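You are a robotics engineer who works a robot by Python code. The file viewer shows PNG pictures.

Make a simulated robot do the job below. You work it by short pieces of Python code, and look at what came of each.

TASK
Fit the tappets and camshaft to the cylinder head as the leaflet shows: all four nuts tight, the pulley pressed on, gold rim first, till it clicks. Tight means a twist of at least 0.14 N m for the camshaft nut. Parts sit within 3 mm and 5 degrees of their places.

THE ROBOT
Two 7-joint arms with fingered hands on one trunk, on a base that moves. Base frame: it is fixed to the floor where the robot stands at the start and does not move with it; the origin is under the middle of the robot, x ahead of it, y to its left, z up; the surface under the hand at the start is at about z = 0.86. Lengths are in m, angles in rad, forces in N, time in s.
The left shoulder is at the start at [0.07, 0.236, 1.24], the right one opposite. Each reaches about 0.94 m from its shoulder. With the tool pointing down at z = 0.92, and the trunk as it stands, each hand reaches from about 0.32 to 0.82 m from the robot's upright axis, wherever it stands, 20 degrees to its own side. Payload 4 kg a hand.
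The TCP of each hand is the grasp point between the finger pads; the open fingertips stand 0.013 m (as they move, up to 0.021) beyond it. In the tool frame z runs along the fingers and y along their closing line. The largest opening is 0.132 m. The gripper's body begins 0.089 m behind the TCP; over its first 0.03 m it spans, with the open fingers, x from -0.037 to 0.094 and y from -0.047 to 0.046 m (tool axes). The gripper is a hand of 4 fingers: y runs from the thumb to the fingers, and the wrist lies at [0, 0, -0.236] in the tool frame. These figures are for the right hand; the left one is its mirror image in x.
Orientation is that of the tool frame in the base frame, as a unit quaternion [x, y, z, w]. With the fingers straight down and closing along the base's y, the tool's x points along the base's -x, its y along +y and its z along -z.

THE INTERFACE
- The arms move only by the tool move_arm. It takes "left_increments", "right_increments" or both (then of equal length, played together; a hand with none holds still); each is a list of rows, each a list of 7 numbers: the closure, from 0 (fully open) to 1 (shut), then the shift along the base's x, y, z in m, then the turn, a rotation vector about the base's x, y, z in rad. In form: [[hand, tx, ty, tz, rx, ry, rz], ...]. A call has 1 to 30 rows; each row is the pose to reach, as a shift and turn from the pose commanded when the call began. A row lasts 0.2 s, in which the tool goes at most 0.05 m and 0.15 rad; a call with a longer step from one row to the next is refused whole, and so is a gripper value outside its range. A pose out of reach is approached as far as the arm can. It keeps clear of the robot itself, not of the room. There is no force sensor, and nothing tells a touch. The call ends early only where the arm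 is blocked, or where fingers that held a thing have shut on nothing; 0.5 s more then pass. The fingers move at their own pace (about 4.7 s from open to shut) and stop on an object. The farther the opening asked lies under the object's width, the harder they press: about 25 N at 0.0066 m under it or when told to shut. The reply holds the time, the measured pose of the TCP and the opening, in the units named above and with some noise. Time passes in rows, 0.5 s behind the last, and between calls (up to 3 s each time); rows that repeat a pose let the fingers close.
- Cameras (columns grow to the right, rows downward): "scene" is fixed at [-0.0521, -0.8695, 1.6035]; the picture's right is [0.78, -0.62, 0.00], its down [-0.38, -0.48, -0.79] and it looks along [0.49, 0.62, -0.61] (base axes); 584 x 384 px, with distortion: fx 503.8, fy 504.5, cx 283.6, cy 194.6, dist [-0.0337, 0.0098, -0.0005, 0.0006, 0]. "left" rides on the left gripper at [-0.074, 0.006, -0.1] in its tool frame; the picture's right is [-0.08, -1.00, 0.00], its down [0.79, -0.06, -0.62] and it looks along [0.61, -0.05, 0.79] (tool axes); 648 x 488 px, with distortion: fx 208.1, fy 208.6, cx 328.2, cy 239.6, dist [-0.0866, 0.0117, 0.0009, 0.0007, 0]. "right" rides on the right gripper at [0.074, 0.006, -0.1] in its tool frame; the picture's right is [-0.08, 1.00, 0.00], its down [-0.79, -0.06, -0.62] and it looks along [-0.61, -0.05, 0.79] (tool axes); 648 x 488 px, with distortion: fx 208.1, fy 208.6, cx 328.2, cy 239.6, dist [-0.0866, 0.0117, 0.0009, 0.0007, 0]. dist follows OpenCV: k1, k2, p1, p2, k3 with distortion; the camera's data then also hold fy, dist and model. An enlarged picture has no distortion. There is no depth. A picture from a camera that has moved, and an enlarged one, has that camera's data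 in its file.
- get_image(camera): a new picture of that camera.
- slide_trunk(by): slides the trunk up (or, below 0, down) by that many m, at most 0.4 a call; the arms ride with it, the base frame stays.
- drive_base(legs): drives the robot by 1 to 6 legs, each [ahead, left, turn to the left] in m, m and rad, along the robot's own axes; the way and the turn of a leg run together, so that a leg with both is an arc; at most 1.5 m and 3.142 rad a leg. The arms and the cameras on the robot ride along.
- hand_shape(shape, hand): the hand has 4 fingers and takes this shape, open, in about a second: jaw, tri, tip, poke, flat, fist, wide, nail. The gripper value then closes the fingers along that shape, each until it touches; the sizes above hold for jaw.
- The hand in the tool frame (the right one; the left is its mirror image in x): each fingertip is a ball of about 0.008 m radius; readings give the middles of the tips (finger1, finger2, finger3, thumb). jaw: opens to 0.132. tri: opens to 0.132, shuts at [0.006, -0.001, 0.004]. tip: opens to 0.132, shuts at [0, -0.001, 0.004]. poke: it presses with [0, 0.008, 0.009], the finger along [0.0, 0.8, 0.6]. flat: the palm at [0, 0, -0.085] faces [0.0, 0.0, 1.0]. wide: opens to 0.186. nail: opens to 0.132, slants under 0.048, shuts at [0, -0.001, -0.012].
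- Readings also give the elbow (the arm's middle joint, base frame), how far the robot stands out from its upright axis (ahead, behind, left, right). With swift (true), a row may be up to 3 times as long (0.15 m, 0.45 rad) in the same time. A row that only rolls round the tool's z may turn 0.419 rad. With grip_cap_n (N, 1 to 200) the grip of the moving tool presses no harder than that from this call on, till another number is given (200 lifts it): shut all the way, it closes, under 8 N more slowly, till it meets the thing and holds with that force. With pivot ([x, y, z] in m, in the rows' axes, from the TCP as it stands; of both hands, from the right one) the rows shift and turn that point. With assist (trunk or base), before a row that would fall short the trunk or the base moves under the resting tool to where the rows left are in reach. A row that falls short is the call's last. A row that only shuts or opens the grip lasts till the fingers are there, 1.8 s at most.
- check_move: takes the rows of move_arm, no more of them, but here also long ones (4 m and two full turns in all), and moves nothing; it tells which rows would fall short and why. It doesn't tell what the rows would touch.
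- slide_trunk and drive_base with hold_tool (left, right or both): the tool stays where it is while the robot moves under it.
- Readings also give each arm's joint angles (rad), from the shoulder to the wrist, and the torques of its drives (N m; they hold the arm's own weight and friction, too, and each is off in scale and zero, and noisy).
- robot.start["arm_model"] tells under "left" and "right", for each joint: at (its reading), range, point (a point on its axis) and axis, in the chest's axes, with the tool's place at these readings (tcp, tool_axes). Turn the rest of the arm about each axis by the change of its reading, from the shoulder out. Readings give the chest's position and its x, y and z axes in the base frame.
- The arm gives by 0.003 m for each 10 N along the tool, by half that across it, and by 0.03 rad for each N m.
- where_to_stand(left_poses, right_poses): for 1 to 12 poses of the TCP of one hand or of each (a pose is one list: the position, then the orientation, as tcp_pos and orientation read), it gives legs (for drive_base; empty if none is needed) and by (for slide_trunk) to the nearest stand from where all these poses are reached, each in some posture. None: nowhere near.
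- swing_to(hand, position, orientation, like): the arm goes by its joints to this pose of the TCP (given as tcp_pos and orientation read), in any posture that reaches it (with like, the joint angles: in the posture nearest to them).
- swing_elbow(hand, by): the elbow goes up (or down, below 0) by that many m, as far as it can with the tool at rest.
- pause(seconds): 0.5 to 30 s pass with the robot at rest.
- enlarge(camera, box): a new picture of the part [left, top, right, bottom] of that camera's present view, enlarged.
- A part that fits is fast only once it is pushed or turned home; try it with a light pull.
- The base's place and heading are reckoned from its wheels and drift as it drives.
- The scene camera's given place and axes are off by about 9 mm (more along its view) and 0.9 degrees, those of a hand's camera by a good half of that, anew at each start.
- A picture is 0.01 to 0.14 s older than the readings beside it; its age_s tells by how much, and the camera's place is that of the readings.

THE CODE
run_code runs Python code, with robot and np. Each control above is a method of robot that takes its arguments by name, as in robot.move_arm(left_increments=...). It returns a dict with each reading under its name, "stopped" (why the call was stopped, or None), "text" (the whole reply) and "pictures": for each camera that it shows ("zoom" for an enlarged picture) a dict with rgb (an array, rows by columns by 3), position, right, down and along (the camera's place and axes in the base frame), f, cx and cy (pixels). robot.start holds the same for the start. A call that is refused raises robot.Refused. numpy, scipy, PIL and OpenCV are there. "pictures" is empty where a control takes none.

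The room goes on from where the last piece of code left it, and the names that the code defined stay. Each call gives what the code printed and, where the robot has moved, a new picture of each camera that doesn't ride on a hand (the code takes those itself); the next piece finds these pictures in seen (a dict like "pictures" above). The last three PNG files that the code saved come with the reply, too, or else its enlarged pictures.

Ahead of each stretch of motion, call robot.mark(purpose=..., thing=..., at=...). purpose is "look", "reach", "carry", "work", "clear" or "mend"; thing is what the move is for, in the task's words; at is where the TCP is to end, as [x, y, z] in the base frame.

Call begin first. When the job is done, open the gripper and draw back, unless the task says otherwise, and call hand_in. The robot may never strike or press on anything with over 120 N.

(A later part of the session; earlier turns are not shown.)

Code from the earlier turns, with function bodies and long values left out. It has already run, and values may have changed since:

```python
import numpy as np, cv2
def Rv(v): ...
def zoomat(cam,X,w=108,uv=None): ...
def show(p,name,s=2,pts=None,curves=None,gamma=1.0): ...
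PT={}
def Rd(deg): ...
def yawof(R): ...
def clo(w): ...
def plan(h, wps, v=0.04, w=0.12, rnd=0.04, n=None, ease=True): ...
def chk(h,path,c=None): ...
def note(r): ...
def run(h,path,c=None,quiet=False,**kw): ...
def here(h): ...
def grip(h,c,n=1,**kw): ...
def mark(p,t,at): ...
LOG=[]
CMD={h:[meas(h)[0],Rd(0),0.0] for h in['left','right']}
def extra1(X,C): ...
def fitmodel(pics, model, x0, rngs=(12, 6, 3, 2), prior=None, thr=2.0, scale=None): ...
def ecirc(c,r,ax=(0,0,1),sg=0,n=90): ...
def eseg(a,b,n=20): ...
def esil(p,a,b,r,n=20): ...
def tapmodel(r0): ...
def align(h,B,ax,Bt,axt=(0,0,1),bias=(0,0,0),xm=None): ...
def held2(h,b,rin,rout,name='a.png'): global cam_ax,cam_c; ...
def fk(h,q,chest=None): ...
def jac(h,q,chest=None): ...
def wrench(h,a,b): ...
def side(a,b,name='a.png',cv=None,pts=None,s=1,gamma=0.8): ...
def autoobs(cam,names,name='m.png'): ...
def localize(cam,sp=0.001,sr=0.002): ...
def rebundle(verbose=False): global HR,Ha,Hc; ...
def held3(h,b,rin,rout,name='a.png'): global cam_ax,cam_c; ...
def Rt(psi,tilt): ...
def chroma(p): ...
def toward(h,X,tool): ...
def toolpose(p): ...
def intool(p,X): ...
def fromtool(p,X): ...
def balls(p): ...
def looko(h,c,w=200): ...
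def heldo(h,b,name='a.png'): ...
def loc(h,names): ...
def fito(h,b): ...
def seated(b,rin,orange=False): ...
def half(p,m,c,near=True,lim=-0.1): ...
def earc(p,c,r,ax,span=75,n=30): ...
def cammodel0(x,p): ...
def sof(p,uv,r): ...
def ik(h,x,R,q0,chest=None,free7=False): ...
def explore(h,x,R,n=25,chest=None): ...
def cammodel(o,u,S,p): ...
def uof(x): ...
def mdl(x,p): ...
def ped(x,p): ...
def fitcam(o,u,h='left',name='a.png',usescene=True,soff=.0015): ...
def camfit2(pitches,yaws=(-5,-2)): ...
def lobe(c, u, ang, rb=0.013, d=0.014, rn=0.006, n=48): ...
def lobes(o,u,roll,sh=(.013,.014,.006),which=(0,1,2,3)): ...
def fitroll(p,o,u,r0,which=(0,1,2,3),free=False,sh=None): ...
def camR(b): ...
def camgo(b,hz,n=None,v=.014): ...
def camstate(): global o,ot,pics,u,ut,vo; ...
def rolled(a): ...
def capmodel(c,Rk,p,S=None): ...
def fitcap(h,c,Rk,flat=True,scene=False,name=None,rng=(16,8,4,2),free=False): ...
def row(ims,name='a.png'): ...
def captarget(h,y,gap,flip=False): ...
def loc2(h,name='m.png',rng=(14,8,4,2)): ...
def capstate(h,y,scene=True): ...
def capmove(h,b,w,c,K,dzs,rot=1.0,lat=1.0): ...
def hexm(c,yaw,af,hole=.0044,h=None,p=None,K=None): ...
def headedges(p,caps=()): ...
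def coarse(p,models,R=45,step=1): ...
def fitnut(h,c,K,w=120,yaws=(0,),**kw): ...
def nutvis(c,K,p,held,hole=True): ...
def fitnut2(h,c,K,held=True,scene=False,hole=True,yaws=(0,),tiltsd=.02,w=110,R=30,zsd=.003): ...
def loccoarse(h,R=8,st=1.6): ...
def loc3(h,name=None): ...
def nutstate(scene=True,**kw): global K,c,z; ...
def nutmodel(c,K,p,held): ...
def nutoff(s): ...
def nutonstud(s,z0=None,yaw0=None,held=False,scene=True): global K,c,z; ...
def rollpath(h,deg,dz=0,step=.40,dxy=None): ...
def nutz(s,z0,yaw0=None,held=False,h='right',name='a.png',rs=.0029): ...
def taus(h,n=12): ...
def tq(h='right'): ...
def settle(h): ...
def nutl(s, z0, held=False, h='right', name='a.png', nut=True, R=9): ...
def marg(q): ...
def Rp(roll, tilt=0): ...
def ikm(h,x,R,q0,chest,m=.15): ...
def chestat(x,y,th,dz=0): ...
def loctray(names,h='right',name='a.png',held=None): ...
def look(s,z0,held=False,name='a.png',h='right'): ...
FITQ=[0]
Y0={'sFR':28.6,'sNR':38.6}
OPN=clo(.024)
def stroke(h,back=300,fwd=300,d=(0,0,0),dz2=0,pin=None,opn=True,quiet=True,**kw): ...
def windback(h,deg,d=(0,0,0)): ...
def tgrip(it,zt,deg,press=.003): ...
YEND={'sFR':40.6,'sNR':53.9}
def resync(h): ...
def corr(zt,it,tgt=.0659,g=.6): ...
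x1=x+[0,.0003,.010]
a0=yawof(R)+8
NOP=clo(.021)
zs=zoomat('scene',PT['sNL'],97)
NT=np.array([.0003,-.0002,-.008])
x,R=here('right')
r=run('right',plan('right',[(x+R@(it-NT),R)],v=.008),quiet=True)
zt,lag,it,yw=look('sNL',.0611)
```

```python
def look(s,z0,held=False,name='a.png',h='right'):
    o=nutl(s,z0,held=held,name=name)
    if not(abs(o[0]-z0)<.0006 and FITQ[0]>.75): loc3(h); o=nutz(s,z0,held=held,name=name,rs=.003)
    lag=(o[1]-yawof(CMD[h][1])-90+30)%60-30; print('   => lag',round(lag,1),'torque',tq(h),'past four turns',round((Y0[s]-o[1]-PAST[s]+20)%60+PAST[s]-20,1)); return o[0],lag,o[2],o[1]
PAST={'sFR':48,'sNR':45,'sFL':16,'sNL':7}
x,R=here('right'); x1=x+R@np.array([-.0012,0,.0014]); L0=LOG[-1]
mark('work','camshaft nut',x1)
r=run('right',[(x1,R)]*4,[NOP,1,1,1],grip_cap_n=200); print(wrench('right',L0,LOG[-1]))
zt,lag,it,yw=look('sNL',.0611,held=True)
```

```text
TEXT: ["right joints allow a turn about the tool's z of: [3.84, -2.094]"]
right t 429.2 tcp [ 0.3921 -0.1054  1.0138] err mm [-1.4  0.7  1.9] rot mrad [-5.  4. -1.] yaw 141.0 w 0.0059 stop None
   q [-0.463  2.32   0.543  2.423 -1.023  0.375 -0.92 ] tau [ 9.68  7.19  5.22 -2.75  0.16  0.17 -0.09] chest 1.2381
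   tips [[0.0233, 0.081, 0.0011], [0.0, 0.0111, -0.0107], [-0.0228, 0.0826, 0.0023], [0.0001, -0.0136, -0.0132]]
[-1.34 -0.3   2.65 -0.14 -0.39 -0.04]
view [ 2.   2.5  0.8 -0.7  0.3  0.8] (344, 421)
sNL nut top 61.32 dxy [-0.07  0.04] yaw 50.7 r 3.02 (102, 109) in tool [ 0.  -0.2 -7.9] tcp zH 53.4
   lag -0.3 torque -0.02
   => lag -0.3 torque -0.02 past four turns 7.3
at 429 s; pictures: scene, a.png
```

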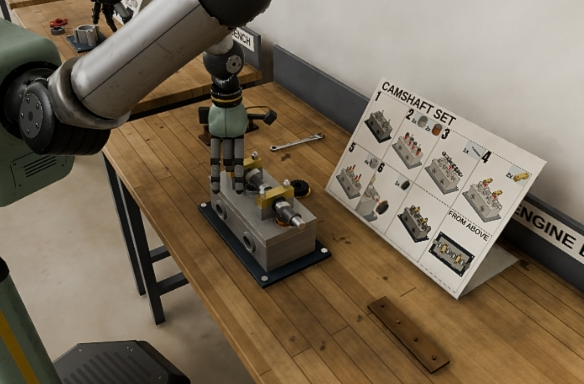

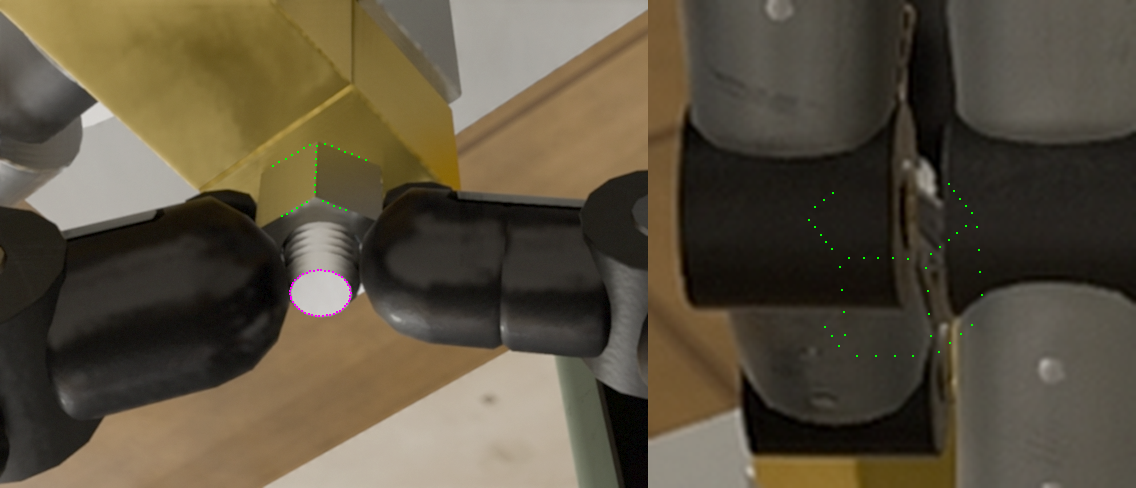

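```python
r=run('right',rollpath('right',-28,step=.17)); print(wrench('right',L0,LOG[-1]))
zt,lag,it,yw=look('sNL',.0611,held=True)
```

```text
TEXT: ["right joints allow a turn about the tool's z of: [3.316, -2.443]"]
right t 430.2 tcp [ 0.3922 -0.1057  1.0135] err mm [-1.3  0.4  1.6] rot mrad [0. 0. 0.] yaw 113.0 w 0.0056 stop None
   q [-0.464  2.307  0.55   2.428 -1.031  0.372 -0.433] tau [ 8.41  7.24  5.37 -2.5   0.12  0.4   0.03] chest 1.2381
   tips [[0.0238, 0.0783, 0.0036], [0.0, 0.0111, -0.0107], [-0.0226, 0.0767, 0.0039], [0.0001, -0.0136, -0.0132]]
[-1.06 -2.28  3.04  0.47 -0.56  0.08]
view [ 1.1  2.2 -0.2 -1.   2.1 10.9] (344, 461)
sNL nut top 61.08 dxy [-0.1   0.01] yaw 24.0 r 3.01 (102, 114) in tool [-0.1 -0.3 -7.4] tcp zH 53.7
   lag 0.4 torque 0.1
   => lag 1.0 torque 0.1 past four turns 34.0
at 430 s; pictures: scene, a.png
```

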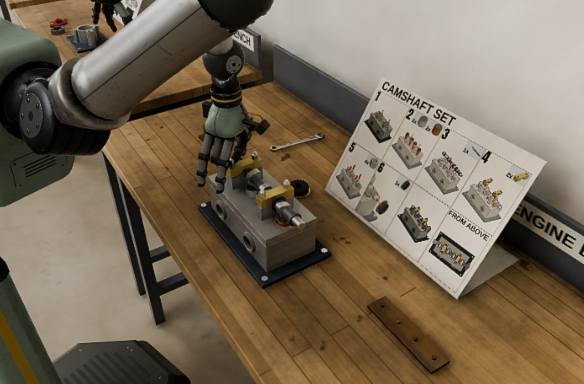

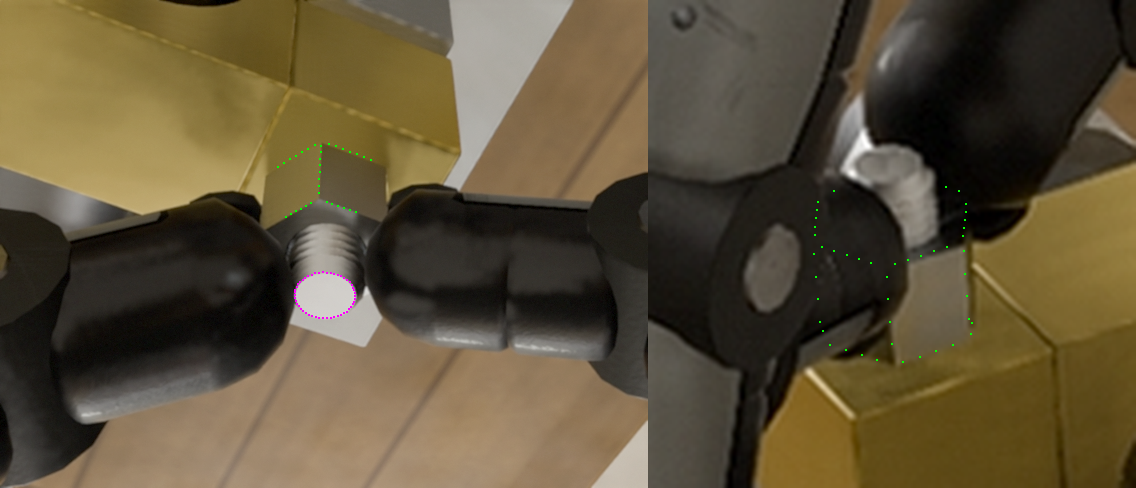

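```python
PAST['sNL']=34
r=run('right',rollpath('right',-14,step=.13)); print(wrench('right',L0,LOG[-1]))
zt,lag,it,yw=look('sNL',.0611,held=True)
```

```text
TEXT: ["right joints allow a turn about the tool's z of: [3.142, -2.793]"]
right t 431.0 tcp [ 0.3921 -0.1055  1.0135] err mm [-1.4  0.6  1.6] rot mrad [-2.  1.  6.] yaw 99.3 w 0.0056 stop None
   q [-0.469  2.307  0.553  2.424 -1.035  0.375 -0.197] tau [ 9.09  7.39  4.92 -3.46 -0.5  -0.05  0.09] chest 1.2381
   tips [[0.0238, 0.0783, 0.0036], [0.0, 0.0111, -0.0107], [-0.0226, 0.0767, 0.0039], [0.0001, -0.0136, -0.0132]]
[-3.35  0.4   2.68  0.28 -0.67  0.14]
view [ 2.   3.2  1.1 -1.5 -0.4  9.3] (352, 433)
sNL nut top 61.05 dxy [-0.16  0.04] yaw 11.8 r 3.01 (93, 111) in tool [-0.1 -0.2 -7.5] tcp zH 53.6
   lag 2.0 torque 0.16
   => lag 2.8 torque 0.16 past four turns 46.2
at 431 s; pictures: scene, a.png
```

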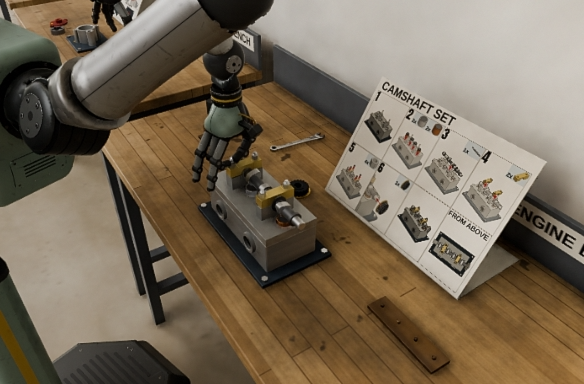

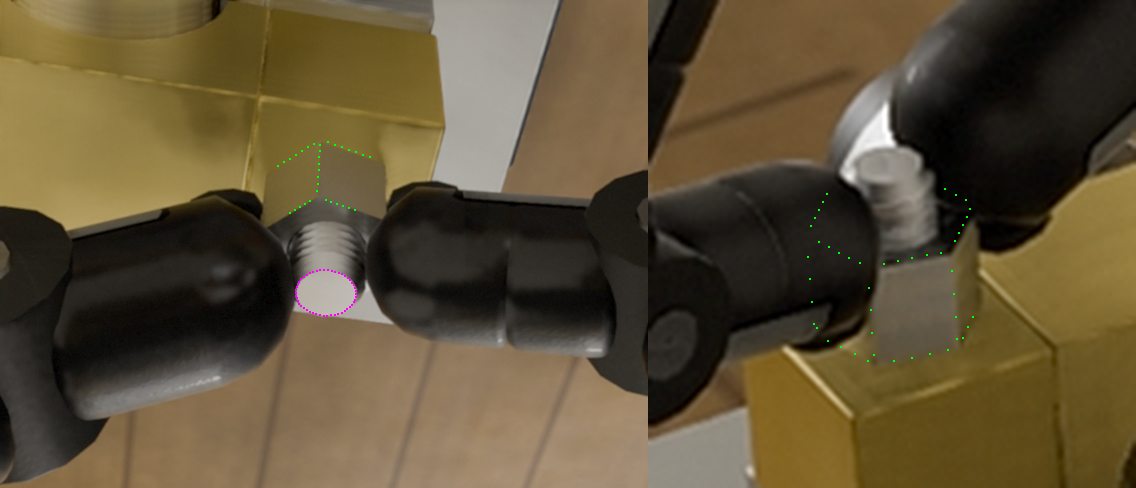

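```python
PAST['sNL']=46
r=run('right',rollpath('right',-16,step=.14)); print(wrench('right',L0,LOG[-1]))
zt,lag,it,yw=look('sNL',.0611,held=True)
zs=zoomat('scene',PT['sNL']+[.02,0,0],97); show(zs,'b.png',2,gamma=.7)
```

```text
TEXT: ["right joints allow a turn about the tool's z of: [2.793, -2.967]"]
right t 431.7 tcp [ 0.3921 -0.1055  1.014 ] err mm [-1.4  0.6  2.1] rot mrad [-4.  4.  9.] yaw 83.5 w 0.0052 stop None
   q [-0.482  2.297  0.574  2.423 -1.054  0.375  0.08 ] tau [ 8.81  7.22  4.95 -3.29 -0.28 -0.04  0.16] chest 1.2379
   tips [[0.0238, 0.0783, 0.0036], [0.0002, 0.0113, -0.0106], [-0.0226, 0.0767, 0.0039], [0.0001, -0.0136, -0.0132]]
[-2.9  -0.46  3.55  0.29 -0.57  0.21]
view [ 1.1  2.1  1.   0.4  0.6 11.8] (272, 381)
sNL nut top 61.03 dxy [-0.1   0.19] yaw 2.3 r 3.01 (82, 107) in tool [-0.3 -0.1 -7.2] tcp zH 53.8
   lag 8.2 torque 0.23
   => lag 9.3 torque 0.23 past four turns 55.7
at 432 s; pictures: scene, a.png, b.png
```

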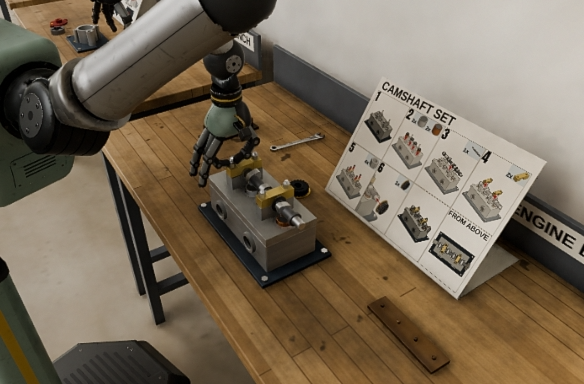

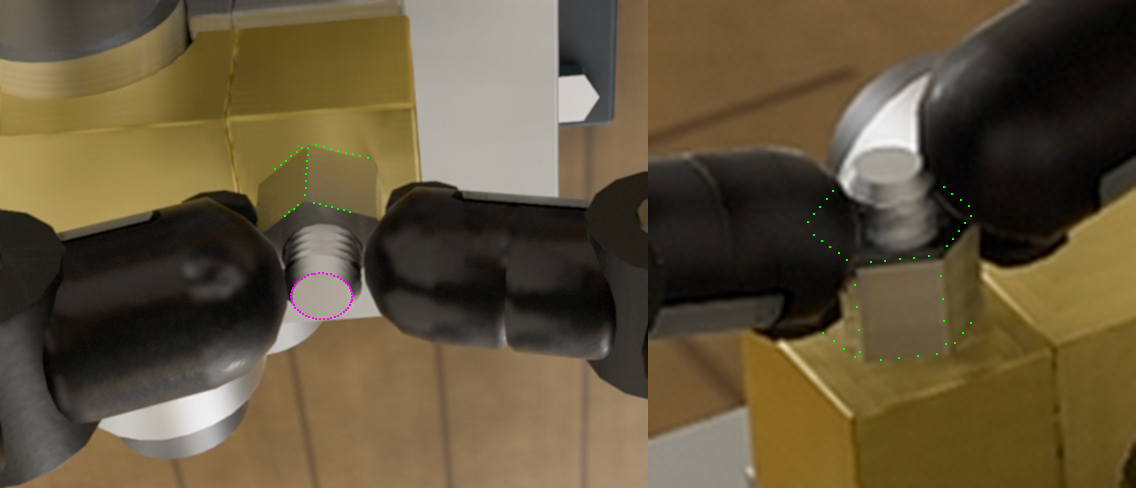

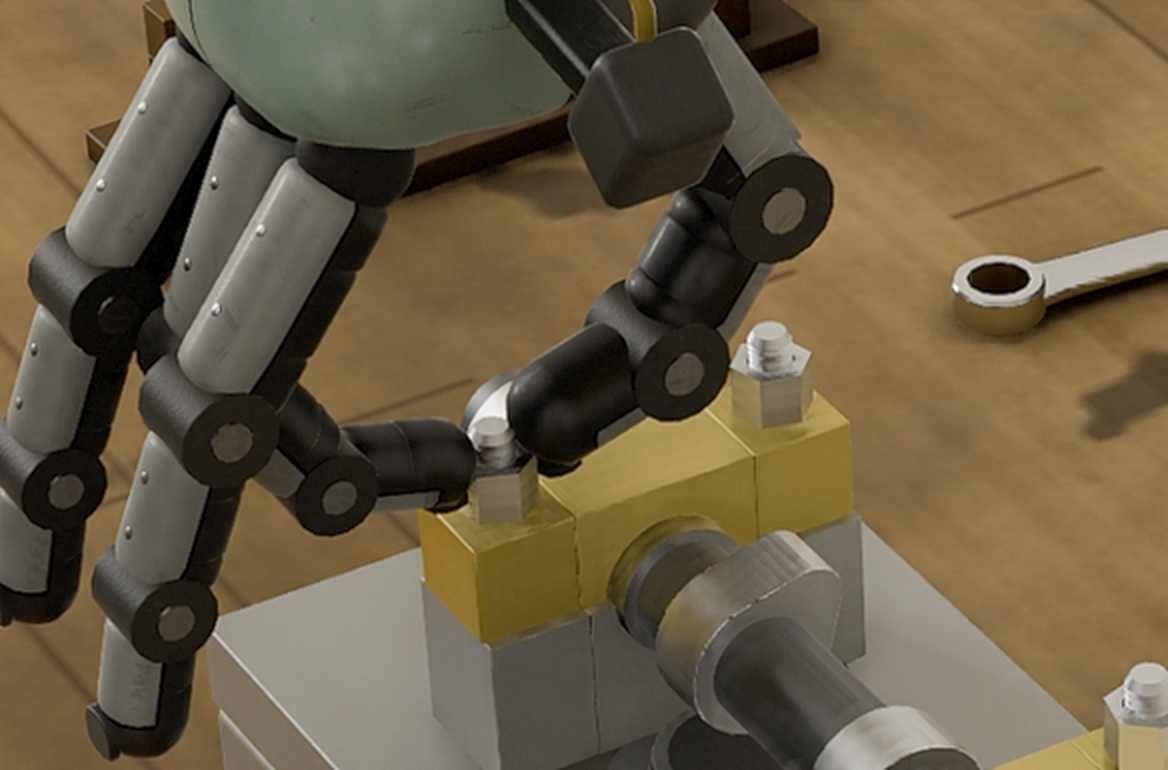

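```python
PAST['sNL']=55.7; YEND['sNL']=2.3; TQ={'sNL':.23}
NOP=clo(.0195); NT=np.array([.0002,-.0002,-.0083])
def tonext(s0,s1,psi):
    x,R=here('right'); a0=yawof(R); d=PT[s1]-PT[s0]
    if abs(psi-a0)>250: a0+=360
    mark('reach','camshaft nut',x+d)
    run('right',[(x,Rd(a0+2))]*2,[1,NOP],quiet=True)
    if abs(psi-a0)>80:
        sg=np.sign(psi-a0); P=plan('right',[(x+[0,0,.019],Rd(a0+2)),(x+d+[0,0,.019],Rd(a0+sg*25))],v=.014,w=.13,rnd=.004)
        b=a0+sg*25; e=psi-sg*8; n=int(np.ceil(abs(np.radians(e-b))/.4)); P+=[(x+d+[0,0,.019],Rd(b+(e-b)*k/n)) for k in range(1,n+1)]+[(x+d+[0,0,.012],Rd(psi))]
    else: P=plan('right',[(x+[0,0,.02],Rd(a0+2)),(x+d+[0,0,.02],Rd(psi)),(x+d+[0,0,.012],Rd(psi))],v=.025,w=.13,rnd=.004)
    r=run('right',P,NOP); assert not r['stopped']
    zt,lag,it,yw=look(s1,.0611,name='b.png'); assert np.abs(it[:2]).max()<.005
    x,R=here('right'); r=run('right',plan('right',[(x+R@(it-NT),Rv([0,0,np.radians(lag)])@R)],v=.008),quiet=True)
    return look(s1,.0611)
zt,lag,it,yw=tonext('sNL','sFL',-20)
```

```text
TEXT: ["right joints allow a turn about the tool's z of: [2.967, -2.967]"]
TEXT: ["right joints allow a turn about the tool's z of: [1.222, -4.712]"]
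right t 436.7 tcp [ 0.4474 -0.1098  1.0256] err mm [-1.9  1.   1.7] rot mrad [2. 2. 3.] yaw -19.8 w 0.0206 stop None
   q [-0.59   2.285  0.66   2.225 -1.147  0.412  1.726] tau [11.98  7.17  6.73 -2.83  0.1   0.02 -0.07] chest 1.2396
   tips [[0.023, 0.1015, -0.0113], [0.0002, 0.0176, -0.0107], [-0.0225, 0.1015, -0.0093], [-0.0005, -0.0192, -0.0135]]
view [-1.2  2.9  1.6 -1.5  0.4  1.8] (369, 447)
sFL nut top 61.19 dxy [0.02 0.1 ] yaw 10.3 r 3.01 (142, 171) in tool [-0.7  2.1  3.5] tcp zH 64.7
   lag 0.1 torque 0.0
   => lag 0.3 torque 0.0 past four turns 16.0
TEXT: ["right joints allow a turn about the tool's z of: [1.222, -4.712]"]
view [-1.6  2.7  1.5 -0.5 -0.7  2.6] (336, 431)
sFL nut top 61.17 dxy [-0.07  0.12] yaw 10.3 r 3.0 (138, 168) in tool [ 0.2 -0.1 -7.7] tcp zH 53.4
   lag -0.1 torque 0.02
   => lag -0.1 torque 0.02 past four turns 16.0
at 438 s; pictures: scene, b.png, a.png
```

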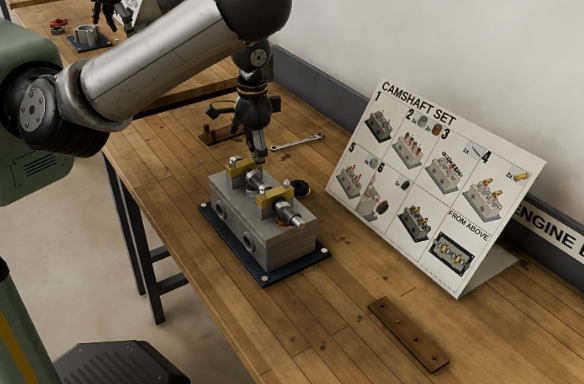

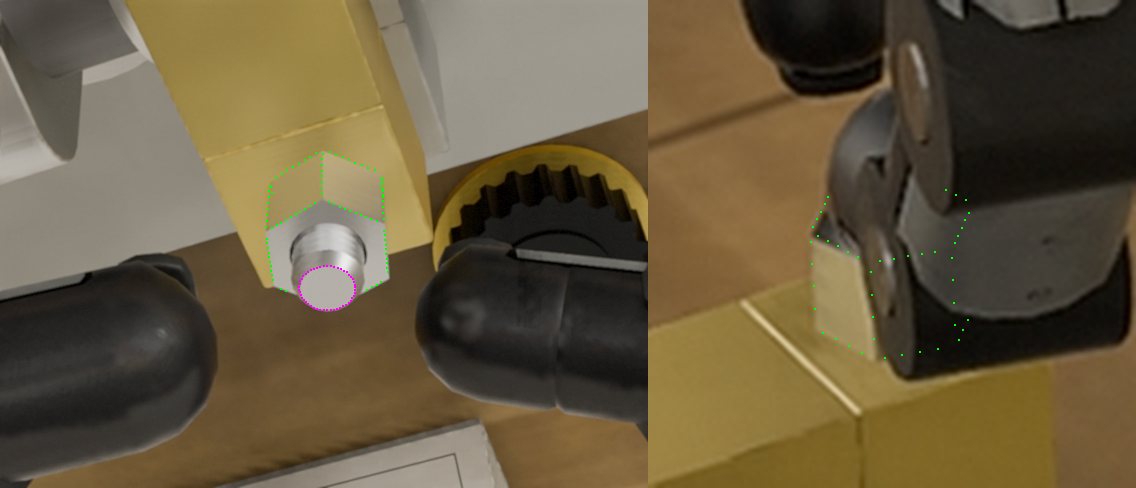

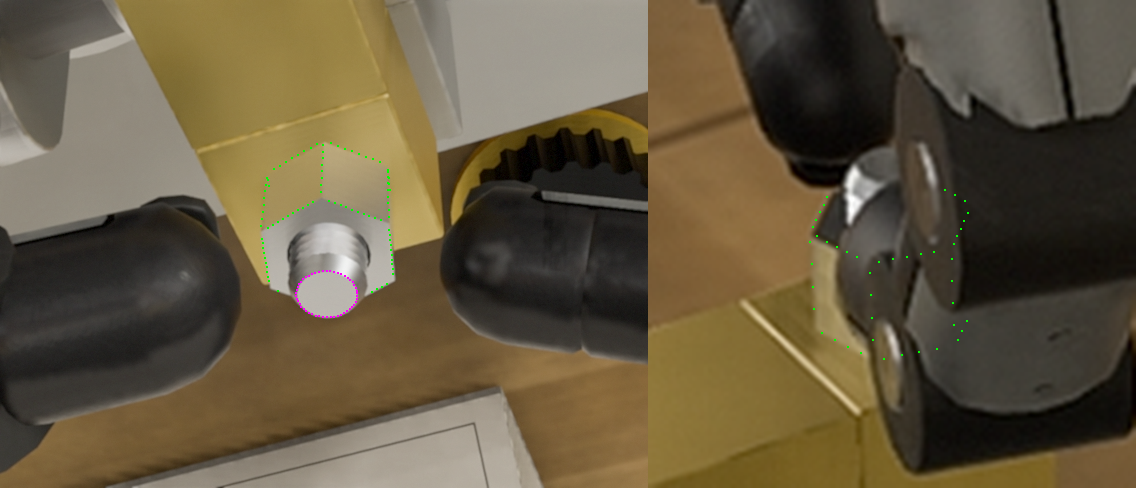

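```python
def twist(s,it,deg):
    x,R=here('right'); x1=x+R@(it-NT); assert np.abs(it-NT).max()<.003; L0=LOG[-1]; mark('work','camshaft nut',x1); n=int(np.ceil(deg/8.3))
    r=run('right',[(x1,R)]*4+[(x1,Rv([0,0,-np.radians(deg)*k/n])@R) for k in range(1,n+1)],[NOP]+[1]*(n+3)); print(wrench('right',L0,LOG[-1]))
    PAST[s]=50; return look(s,.0611,held=True)
zt,lag,it,yw=twist('sFL',it,47)
```

```text
TEXT: ["right joints allow a turn about the tool's z of: [0.349, -5.585]"]
right t 440.9 tcp [ 0.4488 -0.1067  1.0126] err mm [-2.1  2.2  1. ] rot mrad [ 0.  0. -3.] yaw -66.8 w 0.0095 stop None
   q [-0.653  2.271  0.703  2.218 -1.166  0.372  2.546] tau [10.28  6.71  5.35 -3.18 -0.16 -0.1   0.  ] chest 1.2402
   tips [[0.0227, 0.0914, -0.0028], [-0.0001, 0.0117, -0.0104], [-0.0231, 0.096, -0.006], [0.0003, -0.0153, -0.0134]]
[-2.11  0.68  3.61  0.11 -0.43  0.05]
view [-0.1  3.   0.4  0.2 -1.9  8.9] (390, 450)
sFL nut top 61.11 dxy [0.07 0.05] yaw 55.5 r 2.99 (104, 118) in tool [-1.5 -0.1 -7.5] tcp zH 53.6
   lag -28.3 torque 0.07
   => lag -27.8 torque 0.07 past four turns 30.8
at 441 s; pictures: scene, a.png
```

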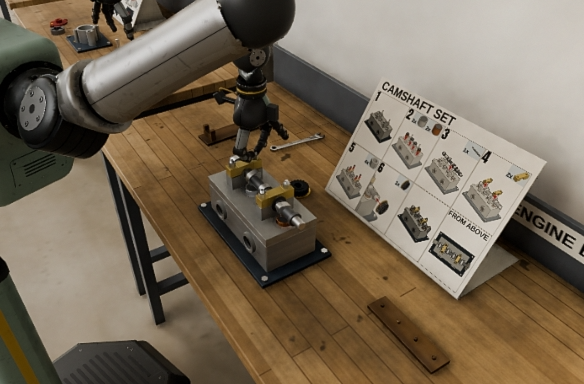

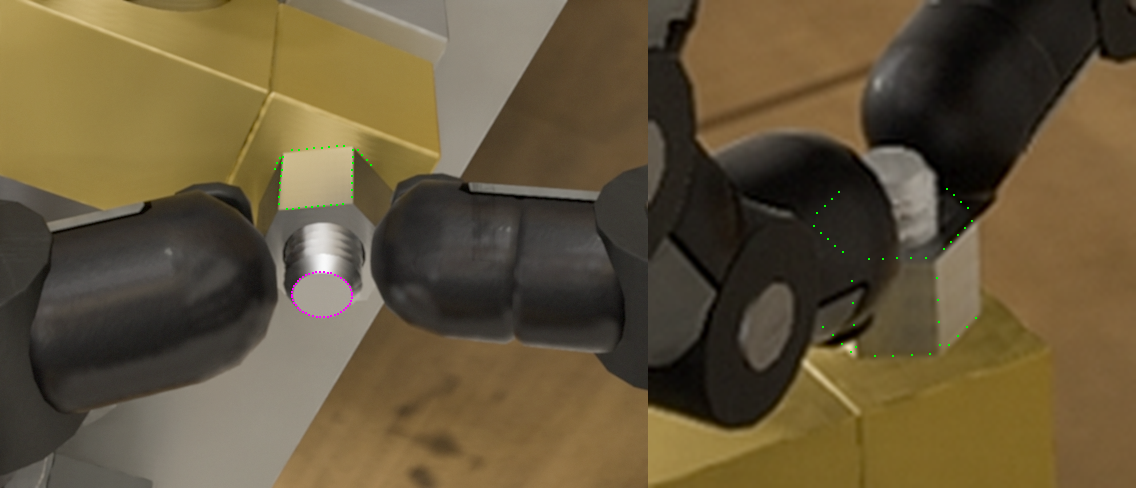

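```python
PAST['sFL']=31; mark('mend','camshaft nut',CMD['right'][0])
x,R=here('right'); r=run('right',[(x,R),(x,Rd(-50)),(x,Rd(-34.5))],NOP,quiet=True)
zt,lag,it,yw=look('sFL',.0611,name='b.png')
def nclose(s,it,lag):
    x,R=here('right'); x1=x+R@(it-NT); R1=Rv([0,0,np.radians(lag)])@R; assert np.abs(it-NT).max()<.003; mark('work','camshaft nut',x1)
    r=run('right',[(x1,R1)]*5,[NOP,1,1,1,1]); T=np.array(r['right_fingertips']); print('gap',round((T[1,1]-T[3,1]-.0176)*1000,1))
    return look(s,.0611,held=True)
L0=LOG[-1]; zt,lag,it,yw=nclose('sFL',it,lag)
```

```text
TEXT: ["right joints allow a turn about the tool's z of: [1.047, -5.061]"]
view [ 0.5  3.3  1.  -1.4 -1.7  1.6] (336, 400)
sFL nut top 61.14 dxy [-0.08  0.1 ] yaw 56.1 r 3.01 (136, 168) in tool [-0.8 -0.2 -9.1] tcp zH 52.0
   lag 0.3 torque 0.05
   => lag 0.6 torque 0.05 past four turns 30.2
TEXT: ["right joints allow a turn about the tool's z of: [1.047, -5.061]"]
right t 444.4 tcp [ 0.4503 -0.1077  1.0133] err mm [-1.4  1.8  0.9] rot mrad [2. 6. 2.] yaw -33.8 w 0.0086 stop None
   q [-0.634  2.283  0.675  2.215 -1.148  0.384  1.972] tau [11.5   6.68  5.84 -2.48 -0.12  0.23 -0.09] chest 1.2391
   tips [[0.0235, 0.099, -0.0089], [0.0, 0.0117, -0.0112], [-0.0232, 0.0971, -0.0066], [0.0, -0.0141, -0.0133]]
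gap 8.2
view [-0.6  1.4  1.   2.  -1.8  0.8] (333, 407)
sFL nut top 61.28 dxy [-0.08  0.07] yaw 55.9 r 3.01 (100, 113) in tool [ 0.7 -0.2 -7.7] tcp zH 53.6
   lag -0.2 torque -0.02
   => lag -0.1 torque -0.02 past four turns 30.4
at 444 s; pictures: scene, b.png, a.png
```

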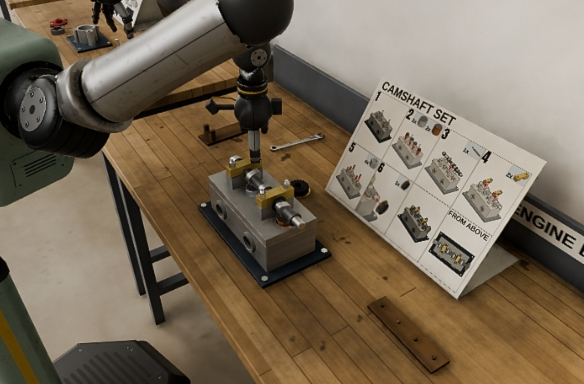

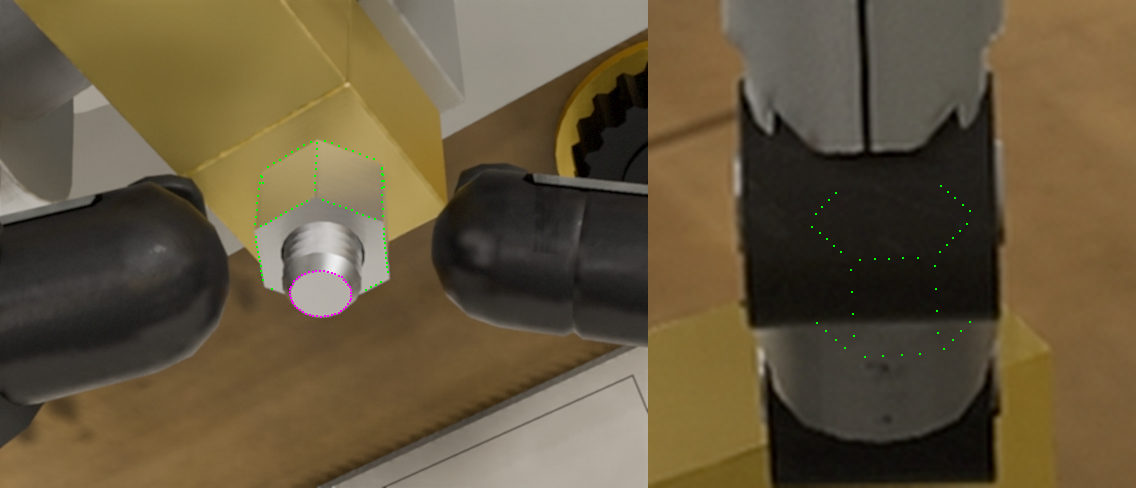

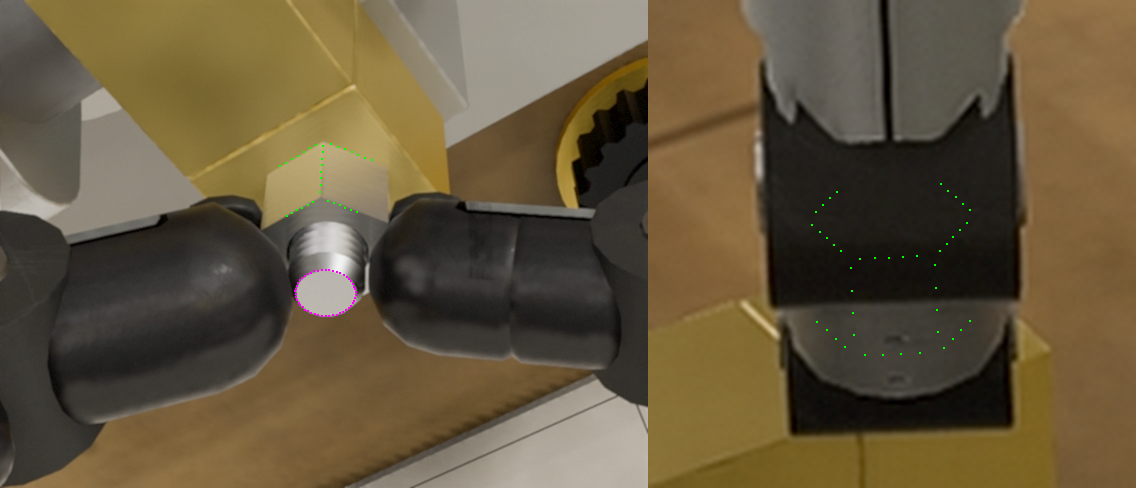

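```python
def gap(): T=np.array(LOG[-1]['right_fingertips']); return round((T[1,1]-T[3,1]-.0176)*1000,1)
x,R=here('right'); x1=x+R@np.array([.0002,0,.0005])
r=run('right',[(x1,R)]*2,1,grip_cap_n=200); print('gap',gap())
print([(l['clock'],l['right_grip_width'],l['right_fingertips'][0][1]) for l in LOG[-14:]])
zt,lag,it,yw=look('sFL',.0611,held=True)
```

```text
TEXT: ["right joints allow a turn about the tool's z of: [1.047, -5.061]"]
right t 444.9 tcp [ 0.4503 -0.1077  1.0134] err mm [-1.3  1.7  1.5] rot mrad [1. 4. 2.] yaw -33.8 w 0.0086 stop None
   q [-0.634  2.283  0.675  2.215 -1.148  0.384  1.972] tau [11.08  6.38  5.86 -2.46 -0.09  0.16 -0.07] chest 1.239
   tips [[0.0235, 0.099, -0.0089], [0.0, 0.0117, -0.0112], [-0.0231, 0.0966, -0.0067], [0.0, -0.0141, -0.0133]]
gap 8.2
[(422.6, 0.1317, 0.1027), (425.7, 0.0213, 0.1012), (427.1, 0.0213, 0.1012), (429.2, 0.0059, 0.081), (430.2, 0.0056, 0.0783), (431.0, 0.0056, 0.0783), (431.7, 0.0052, 0.0783), (433.3, 0.0206, 0.1008), (436.7, 0.0206, 0.1015), (437.8, 0.0206, 0.1015), (440.9, 0.0095, 0.0914), (442.8, 0.0204, 0.1031), (444.4, 0.0086, 0.099), (444.9, 0.0086, 0.099)]
view [-0.6  1.4  1.1  1.8 -1.7  1. ] (331, 409)
sFL nut top 61.29 dxy [-0.08  0.1 ] yaw 56.0 r 3.01 (100, 113) in tool [ 0.7 -0.1 -7.6] tcp zH 53.7
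   lag -0.2 torque 0.0
   => lag -0.1 torque 0.0 past four turns 30.3
at 445 s; pictures: scene, a.png
```

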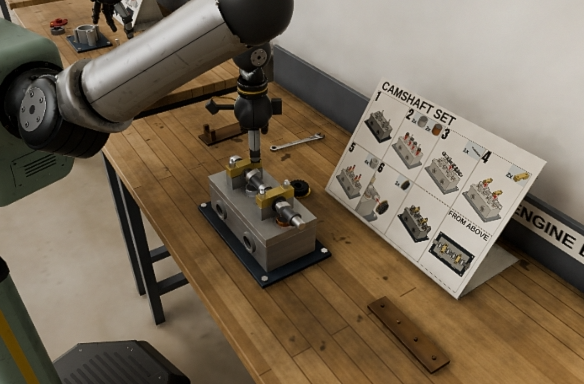

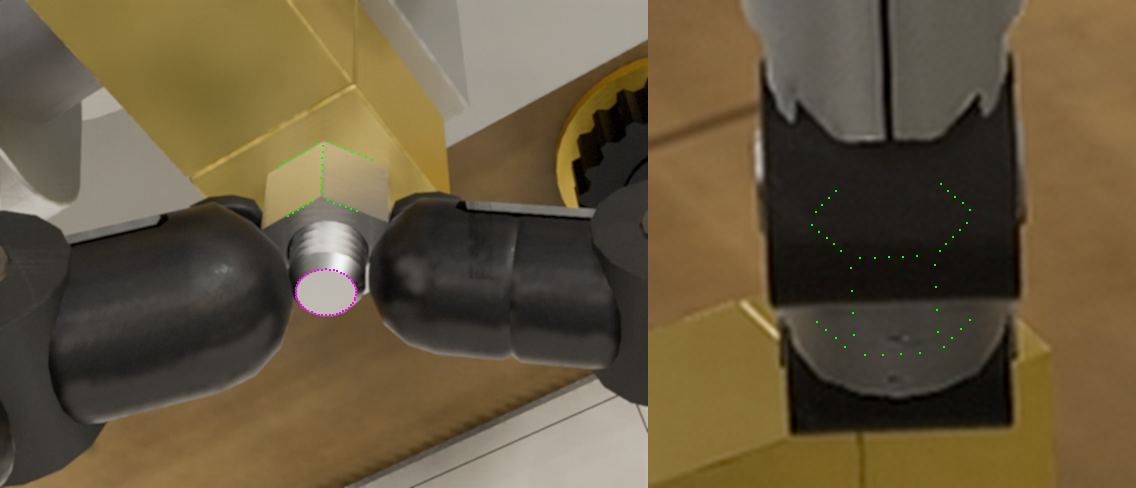

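```python
x,R=here('right'); x1=x+[0,0,.0024]
r=run('right',[(x,R),(x1,R),(x1,R)],clo(.021),quiet=True)
zt,lag,it,yw=look('sFL',.0611,name='b.png')
NT=np.array([.0002,-.0002,-.0062])
def nclose(s,it,lag):
    x,R=here('right'); x1=x+R@(it-NT); R1=Rv([0,0,np.radians(lag)])@R; assert np.abs(it-NT).max()<.003; mark('work','camshaft nut',x1)
    r=run('right',[(x1-[0,0,.00017*k],R1) for k in range(9)],[CMD['right'][2]]+[1]*8,grip_cap_n=200); print('gap',gap())
    return look(s,.0611,held=True)
L0=LOG[-1]; zt,lag,it,yw=nclose('sFL',it,lag)
```

```text
TEXT: ["right joints allow a turn about the tool's z of: [1.047, -5.061]"]
view [-0.6  2.7  1.7 -0.7 -1.4  3.5] (356, 418)
sFL nut top 61.17 dxy [0.03 0.1 ] yaw 56.1 r 3.01 (140, 169) in tool [ 0.2  0.2 -5.7] tcp zH 55.5
   lag -0.0 torque -0.04
   => lag 0.0 torque -0.04 past four turns 30.2
TEXT: ["right joints allow a turn about the tool's z of: [1.047, -5.061]"]
right t 449.4 tcp [ 0.4498 -0.107   1.0152] err mm [-2.   2.   2.7] rot mrad [-1.  4. -3.] yaw -34.1 w 0.006 stop None
   q [-0.632  2.285  0.677  2.213 -1.148  0.387  1.972] tau [10.39  6.62  5.65 -2.28  0.29  0.25 -0.09] chest 1.239
   tips [[0.0228, 0.0863, -0.001], [0.0004, 0.0098, -0.0112], [-0.0232, 0.0917, -0.0038], [-0.0005, -0.0134, -0.0125]]
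gap 5.6
view [-0.3  3.4  0.  -0.9 -0.4  1.5] (345, 425)
sFL nut top 61.32 dxy [-0.03  0.11] yaw 56.1 r 3.01 (98, 111) in tool [ 0.6 -0.8 -6. ] tcp zH 55.3
   lag -0.0 torque -0.02
   => lag -0.0 torque -0.02 past four turns 30.2
at 449 s; pictures: scene, b.png, a.png
```

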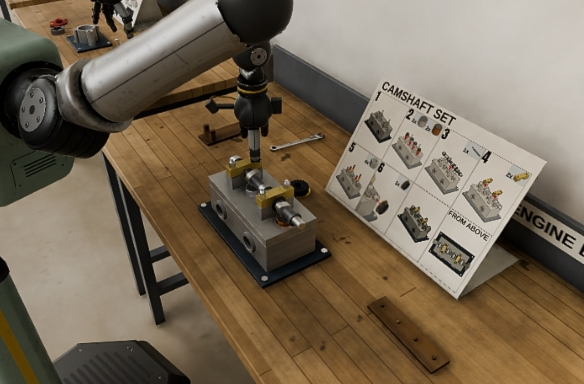

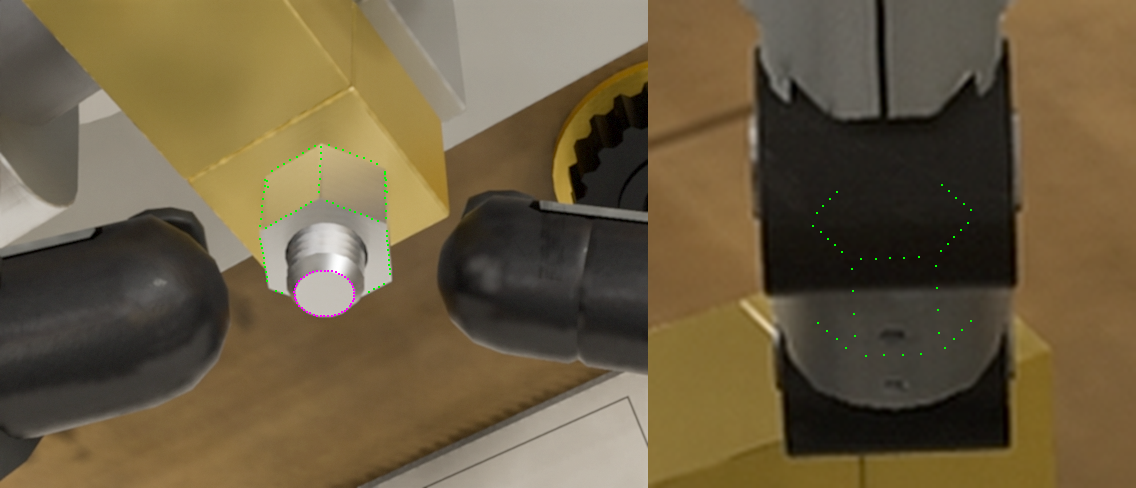

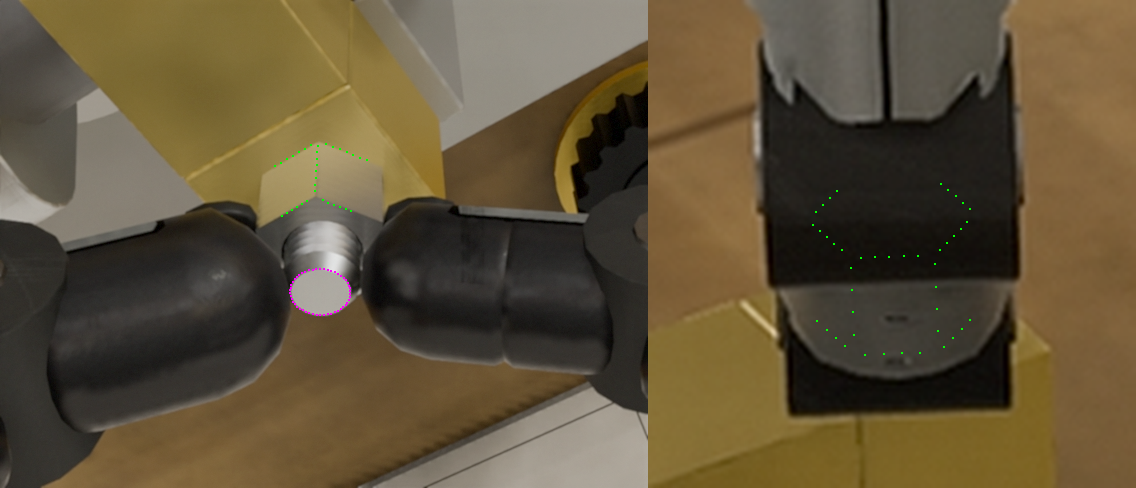

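```python
PAST['sFL']=45
r=run('right',rollpath('right',-22,step=.14)); print(wrench('right',L0,LOG[-1]),gap())
zt,lag,it,yw=look('sFL',.0611,held=True)
```

```text
TEXT: ["right joints allow a turn about the tool's z of: [0.698, -5.411]"]
right t 450.5 tcp [ 0.4502 -0.1075  1.0152] err mm [-1.6  1.5  2.7] rot mrad [1. 2. 6.] yaw -55.5 w 0.0054 stop None
   q [-0.639  2.274  0.691  2.215 -1.161  0.38   2.347] tau [ 9.81  6.81  5.67 -2.32  0.11  0.27  0.15] chest 1.2391
   tips [[0.023, 0.0804, 0.0025], [0.0004, 0.0098, -0.0112], [-0.0228, 0.0859, 0.0015], [-0.0005, -0.0134, -0.0125]]
[ 0.28 -2.02  4.25  0.42 -0.12  0.26] 5.6
view [-1.   3.  -0.2  1.1  0.   6.9] (376, 445)
sFL nut top 61.27 dxy [0.06 0.11] yaw 36.4 r 3.0 (97, 112) in tool [ 0.4 -0.6 -5.9] tcp zH 55.3
   lag 1.6 torque 0.22
   => lag 2.3 torque 0.22 past four turns 49.9
at 450 s; pictures: scene, a.png
```

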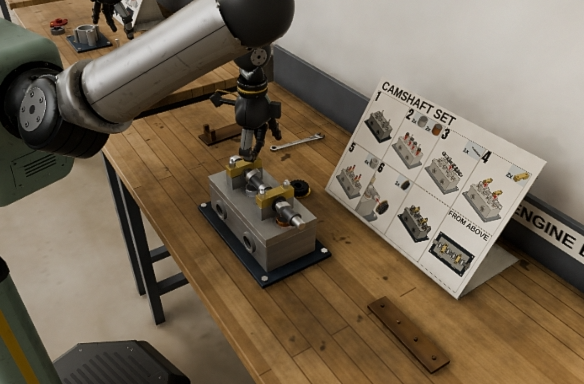

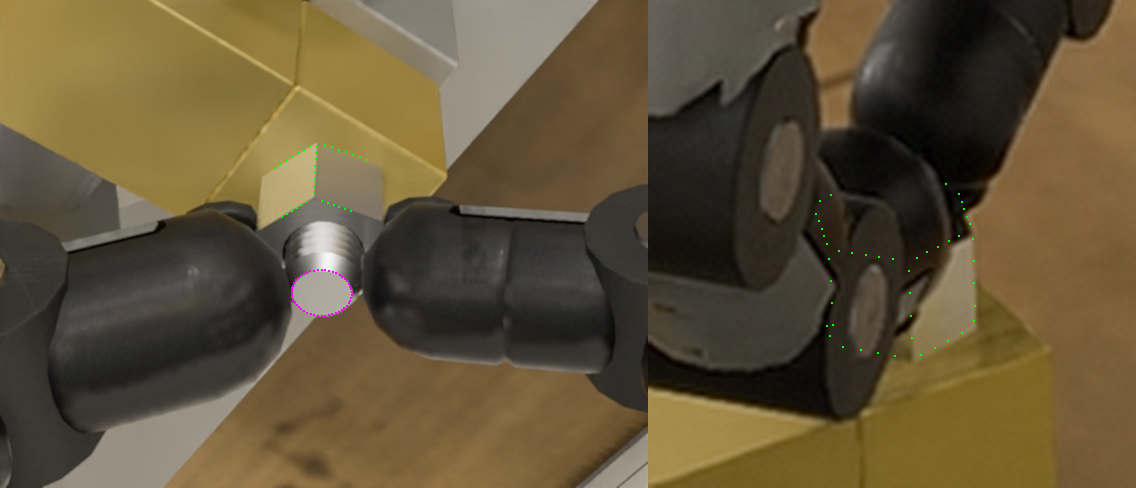

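```python
r=run('right',rollpath('right',-9,step=.1)); print(wrench('right',L0,LOG[-1]),gap())
zt,lag,it,yw=look('sFL',.0611,held=True); YEND['sFL']=yw; TQ['sFL']=tq()
```

```text
TEXT: ["right joints allow a turn about the tool's z of: [0.524, -5.585]"]
right t 451.3 tcp [ 0.4501 -0.1074  1.0154] err mm [-1.7  1.6  2.9] rot mrad [-1.  3.  8.] yaw -64.4 w 0.0053 stop None
   q [-0.642  2.274  0.696  2.215 -1.166  0.38   2.501] tau [ 9.79  6.53  5.42 -2.22  0.02  0.25  0.17] chest 1.2391
   tips [[0.0228, 0.0777, 0.004], [0.0004, 0.0098, -0.0112], [-0.0228, 0.0879, -0.0005], [-0.0005, -0.0134, -0.0125]]
[ 0.74 -1.23  4.64  0.26  0.    0.28] 5.6
view [-1.6  2.5  1.2  0.1 -0.3 14.7] (360, 448)
sFL nut top 61.31 dxy [0.09 0.09] yaw 30.8 r 2.99 (101, 112) in tool [ 0.1 -0.6 -5.7] tcp zH 55.6
   lag 4.4 torque 0.24
   => lag 5.7 torque 0.24 past four turns 55.5
at 451 s; pictures: scene, a.png
```

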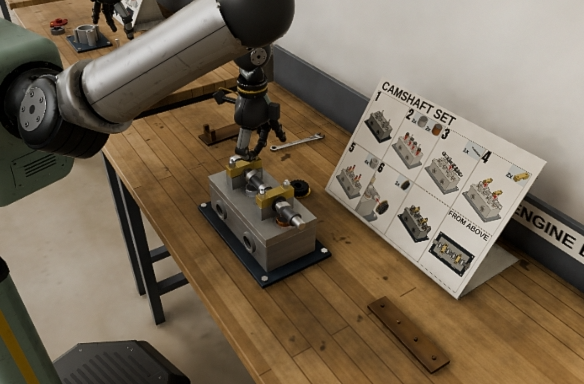

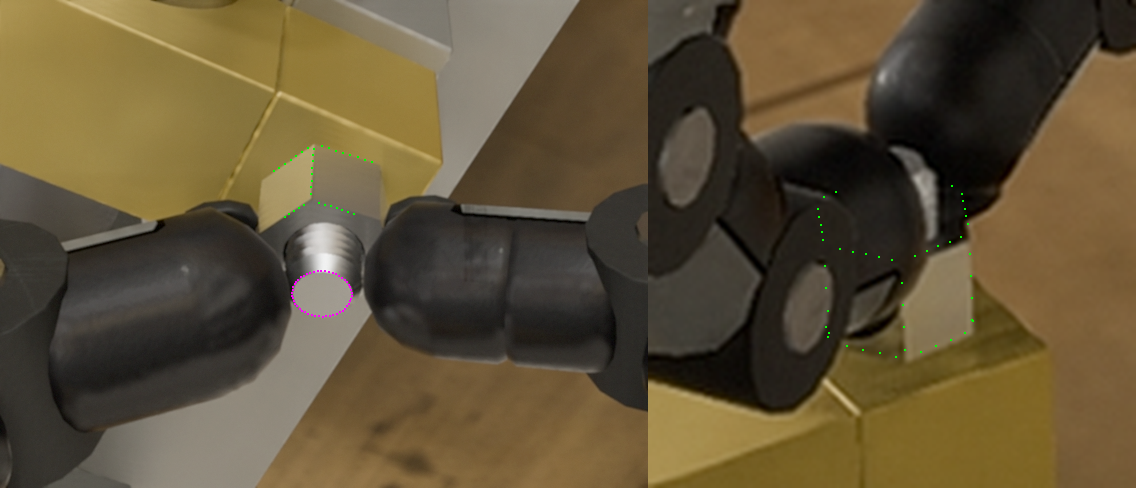

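```python
NOP=clo(.021); PAST['sFL']=55.5
x,R=here('right'); d=PT['sFR']-PT['sFL']; d2=PT['sNR']-PT['sFL']
print(chk('right',[(x+d+[0,0,.02],Rd(-49)),(x+d,Rd(-49)),(x+d,Rd(-68)),(x+d2+[0,0,.02],Rd(-40)),(x+d2+[0,0,.02],Rd(60)),(x+d2,Rd(144))]))
zt,lag,it,yw=tonext('sFL','sFR',-49.4)
L0=LOG[-1]; zt,lag,it,yw=nclose('sFR',it,lag)
```

```text
every row is in reach
TEXT: ["right joints allow a turn about the tool's z of: [0.524, -5.411]"]
TEXT: ["right joints allow a turn about the tool's z of: [1.047, -4.887]"]
right t 455.0 tcp [ 0.4401 -0.2318  1.0243] err mm [-1.3  0.8 -0.1] rot mrad [ 5. -3. -1.] yaw -49.4 w 0.0211 stop None
   q [-0.211  2.086  0.218  2.196 -1.237  0.386  1.874] tau [ 8.19 12.57  7.04 -2.64 -0.01 -0.02 -0.04] chest 1.2391
   tips [[0.0234, 0.1007, -0.0096], [0.0003, 0.0188, -0.0104], [-0.0228, 0.1033, -0.0114], [-0.0006, -0.0207, -0.0122]]
view [-0.7  3.4  1.7  1.  -0.8  0.6] (323, 359)
sFR nut top 61.14 dxy [0.04 0.06] yaw 41.5 r 2.99 (145, 164) in tool [ 1.1 -0.9  3.8] tcp zH 65.0
   lag 1.0 torque 0.03
   => lag 0.9 torque 0.03 past four turns 47.1
TEXT: ["right joints allow a turn about the tool's z of: [1.047, -4.887]"]
view [-0.5  3.5  1.7 -0.4 -3.   1.3] (324, 362)
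sFR nut top 61.14 dxy [0.02 0.12] yaw 41.6 r 3.0 (144, 166) in tool [ 0.3 -0.3 -5.2] tcp zH 55.9
   lag 0.2 torque 0.01
   => lag 0.0 torque 0.01 past four turns 47.0
TEXT: ["right joints allow a turn about the tool's z of: [1.047, -4.887]"]
right t 458.9 tcp [ 0.4386 -0.2317  1.0148] err mm [-1.5  0.7  2.7] rot mrad [-1. -2. -4.] yaw -48.7 w 0.0064 stop None
   q [-0.232  2.079  0.213  2.199 -1.222  0.363  1.864] tau [ 6.91 11.84  5.44 -2.   -0.03  0.3  -0.06] chest 1.2391
   tips [[0.023, 0.0877, -0.0012], [0.0011, 0.0111, -0.0117], [-0.0233, 0.088, -0.0011], [-0.0005, -0.0137, -0.0134]]
gap 7.2
view [-0.3  3.7  1.2  0.1 -2.3  1.9] (326, 365)
sFR nut top 61.01 dxy [0.12 0.08] yaw 41.7 r 3.01 (96, 112) in tool [ 0.1 -0.1 -6.1] tcp zH 54.9
   lag 0.3 torque 0.01
   => lag 0.2 torque 0.01 past four turns 46.9
at 459 s; pictures: scene, b.png, a.png
```

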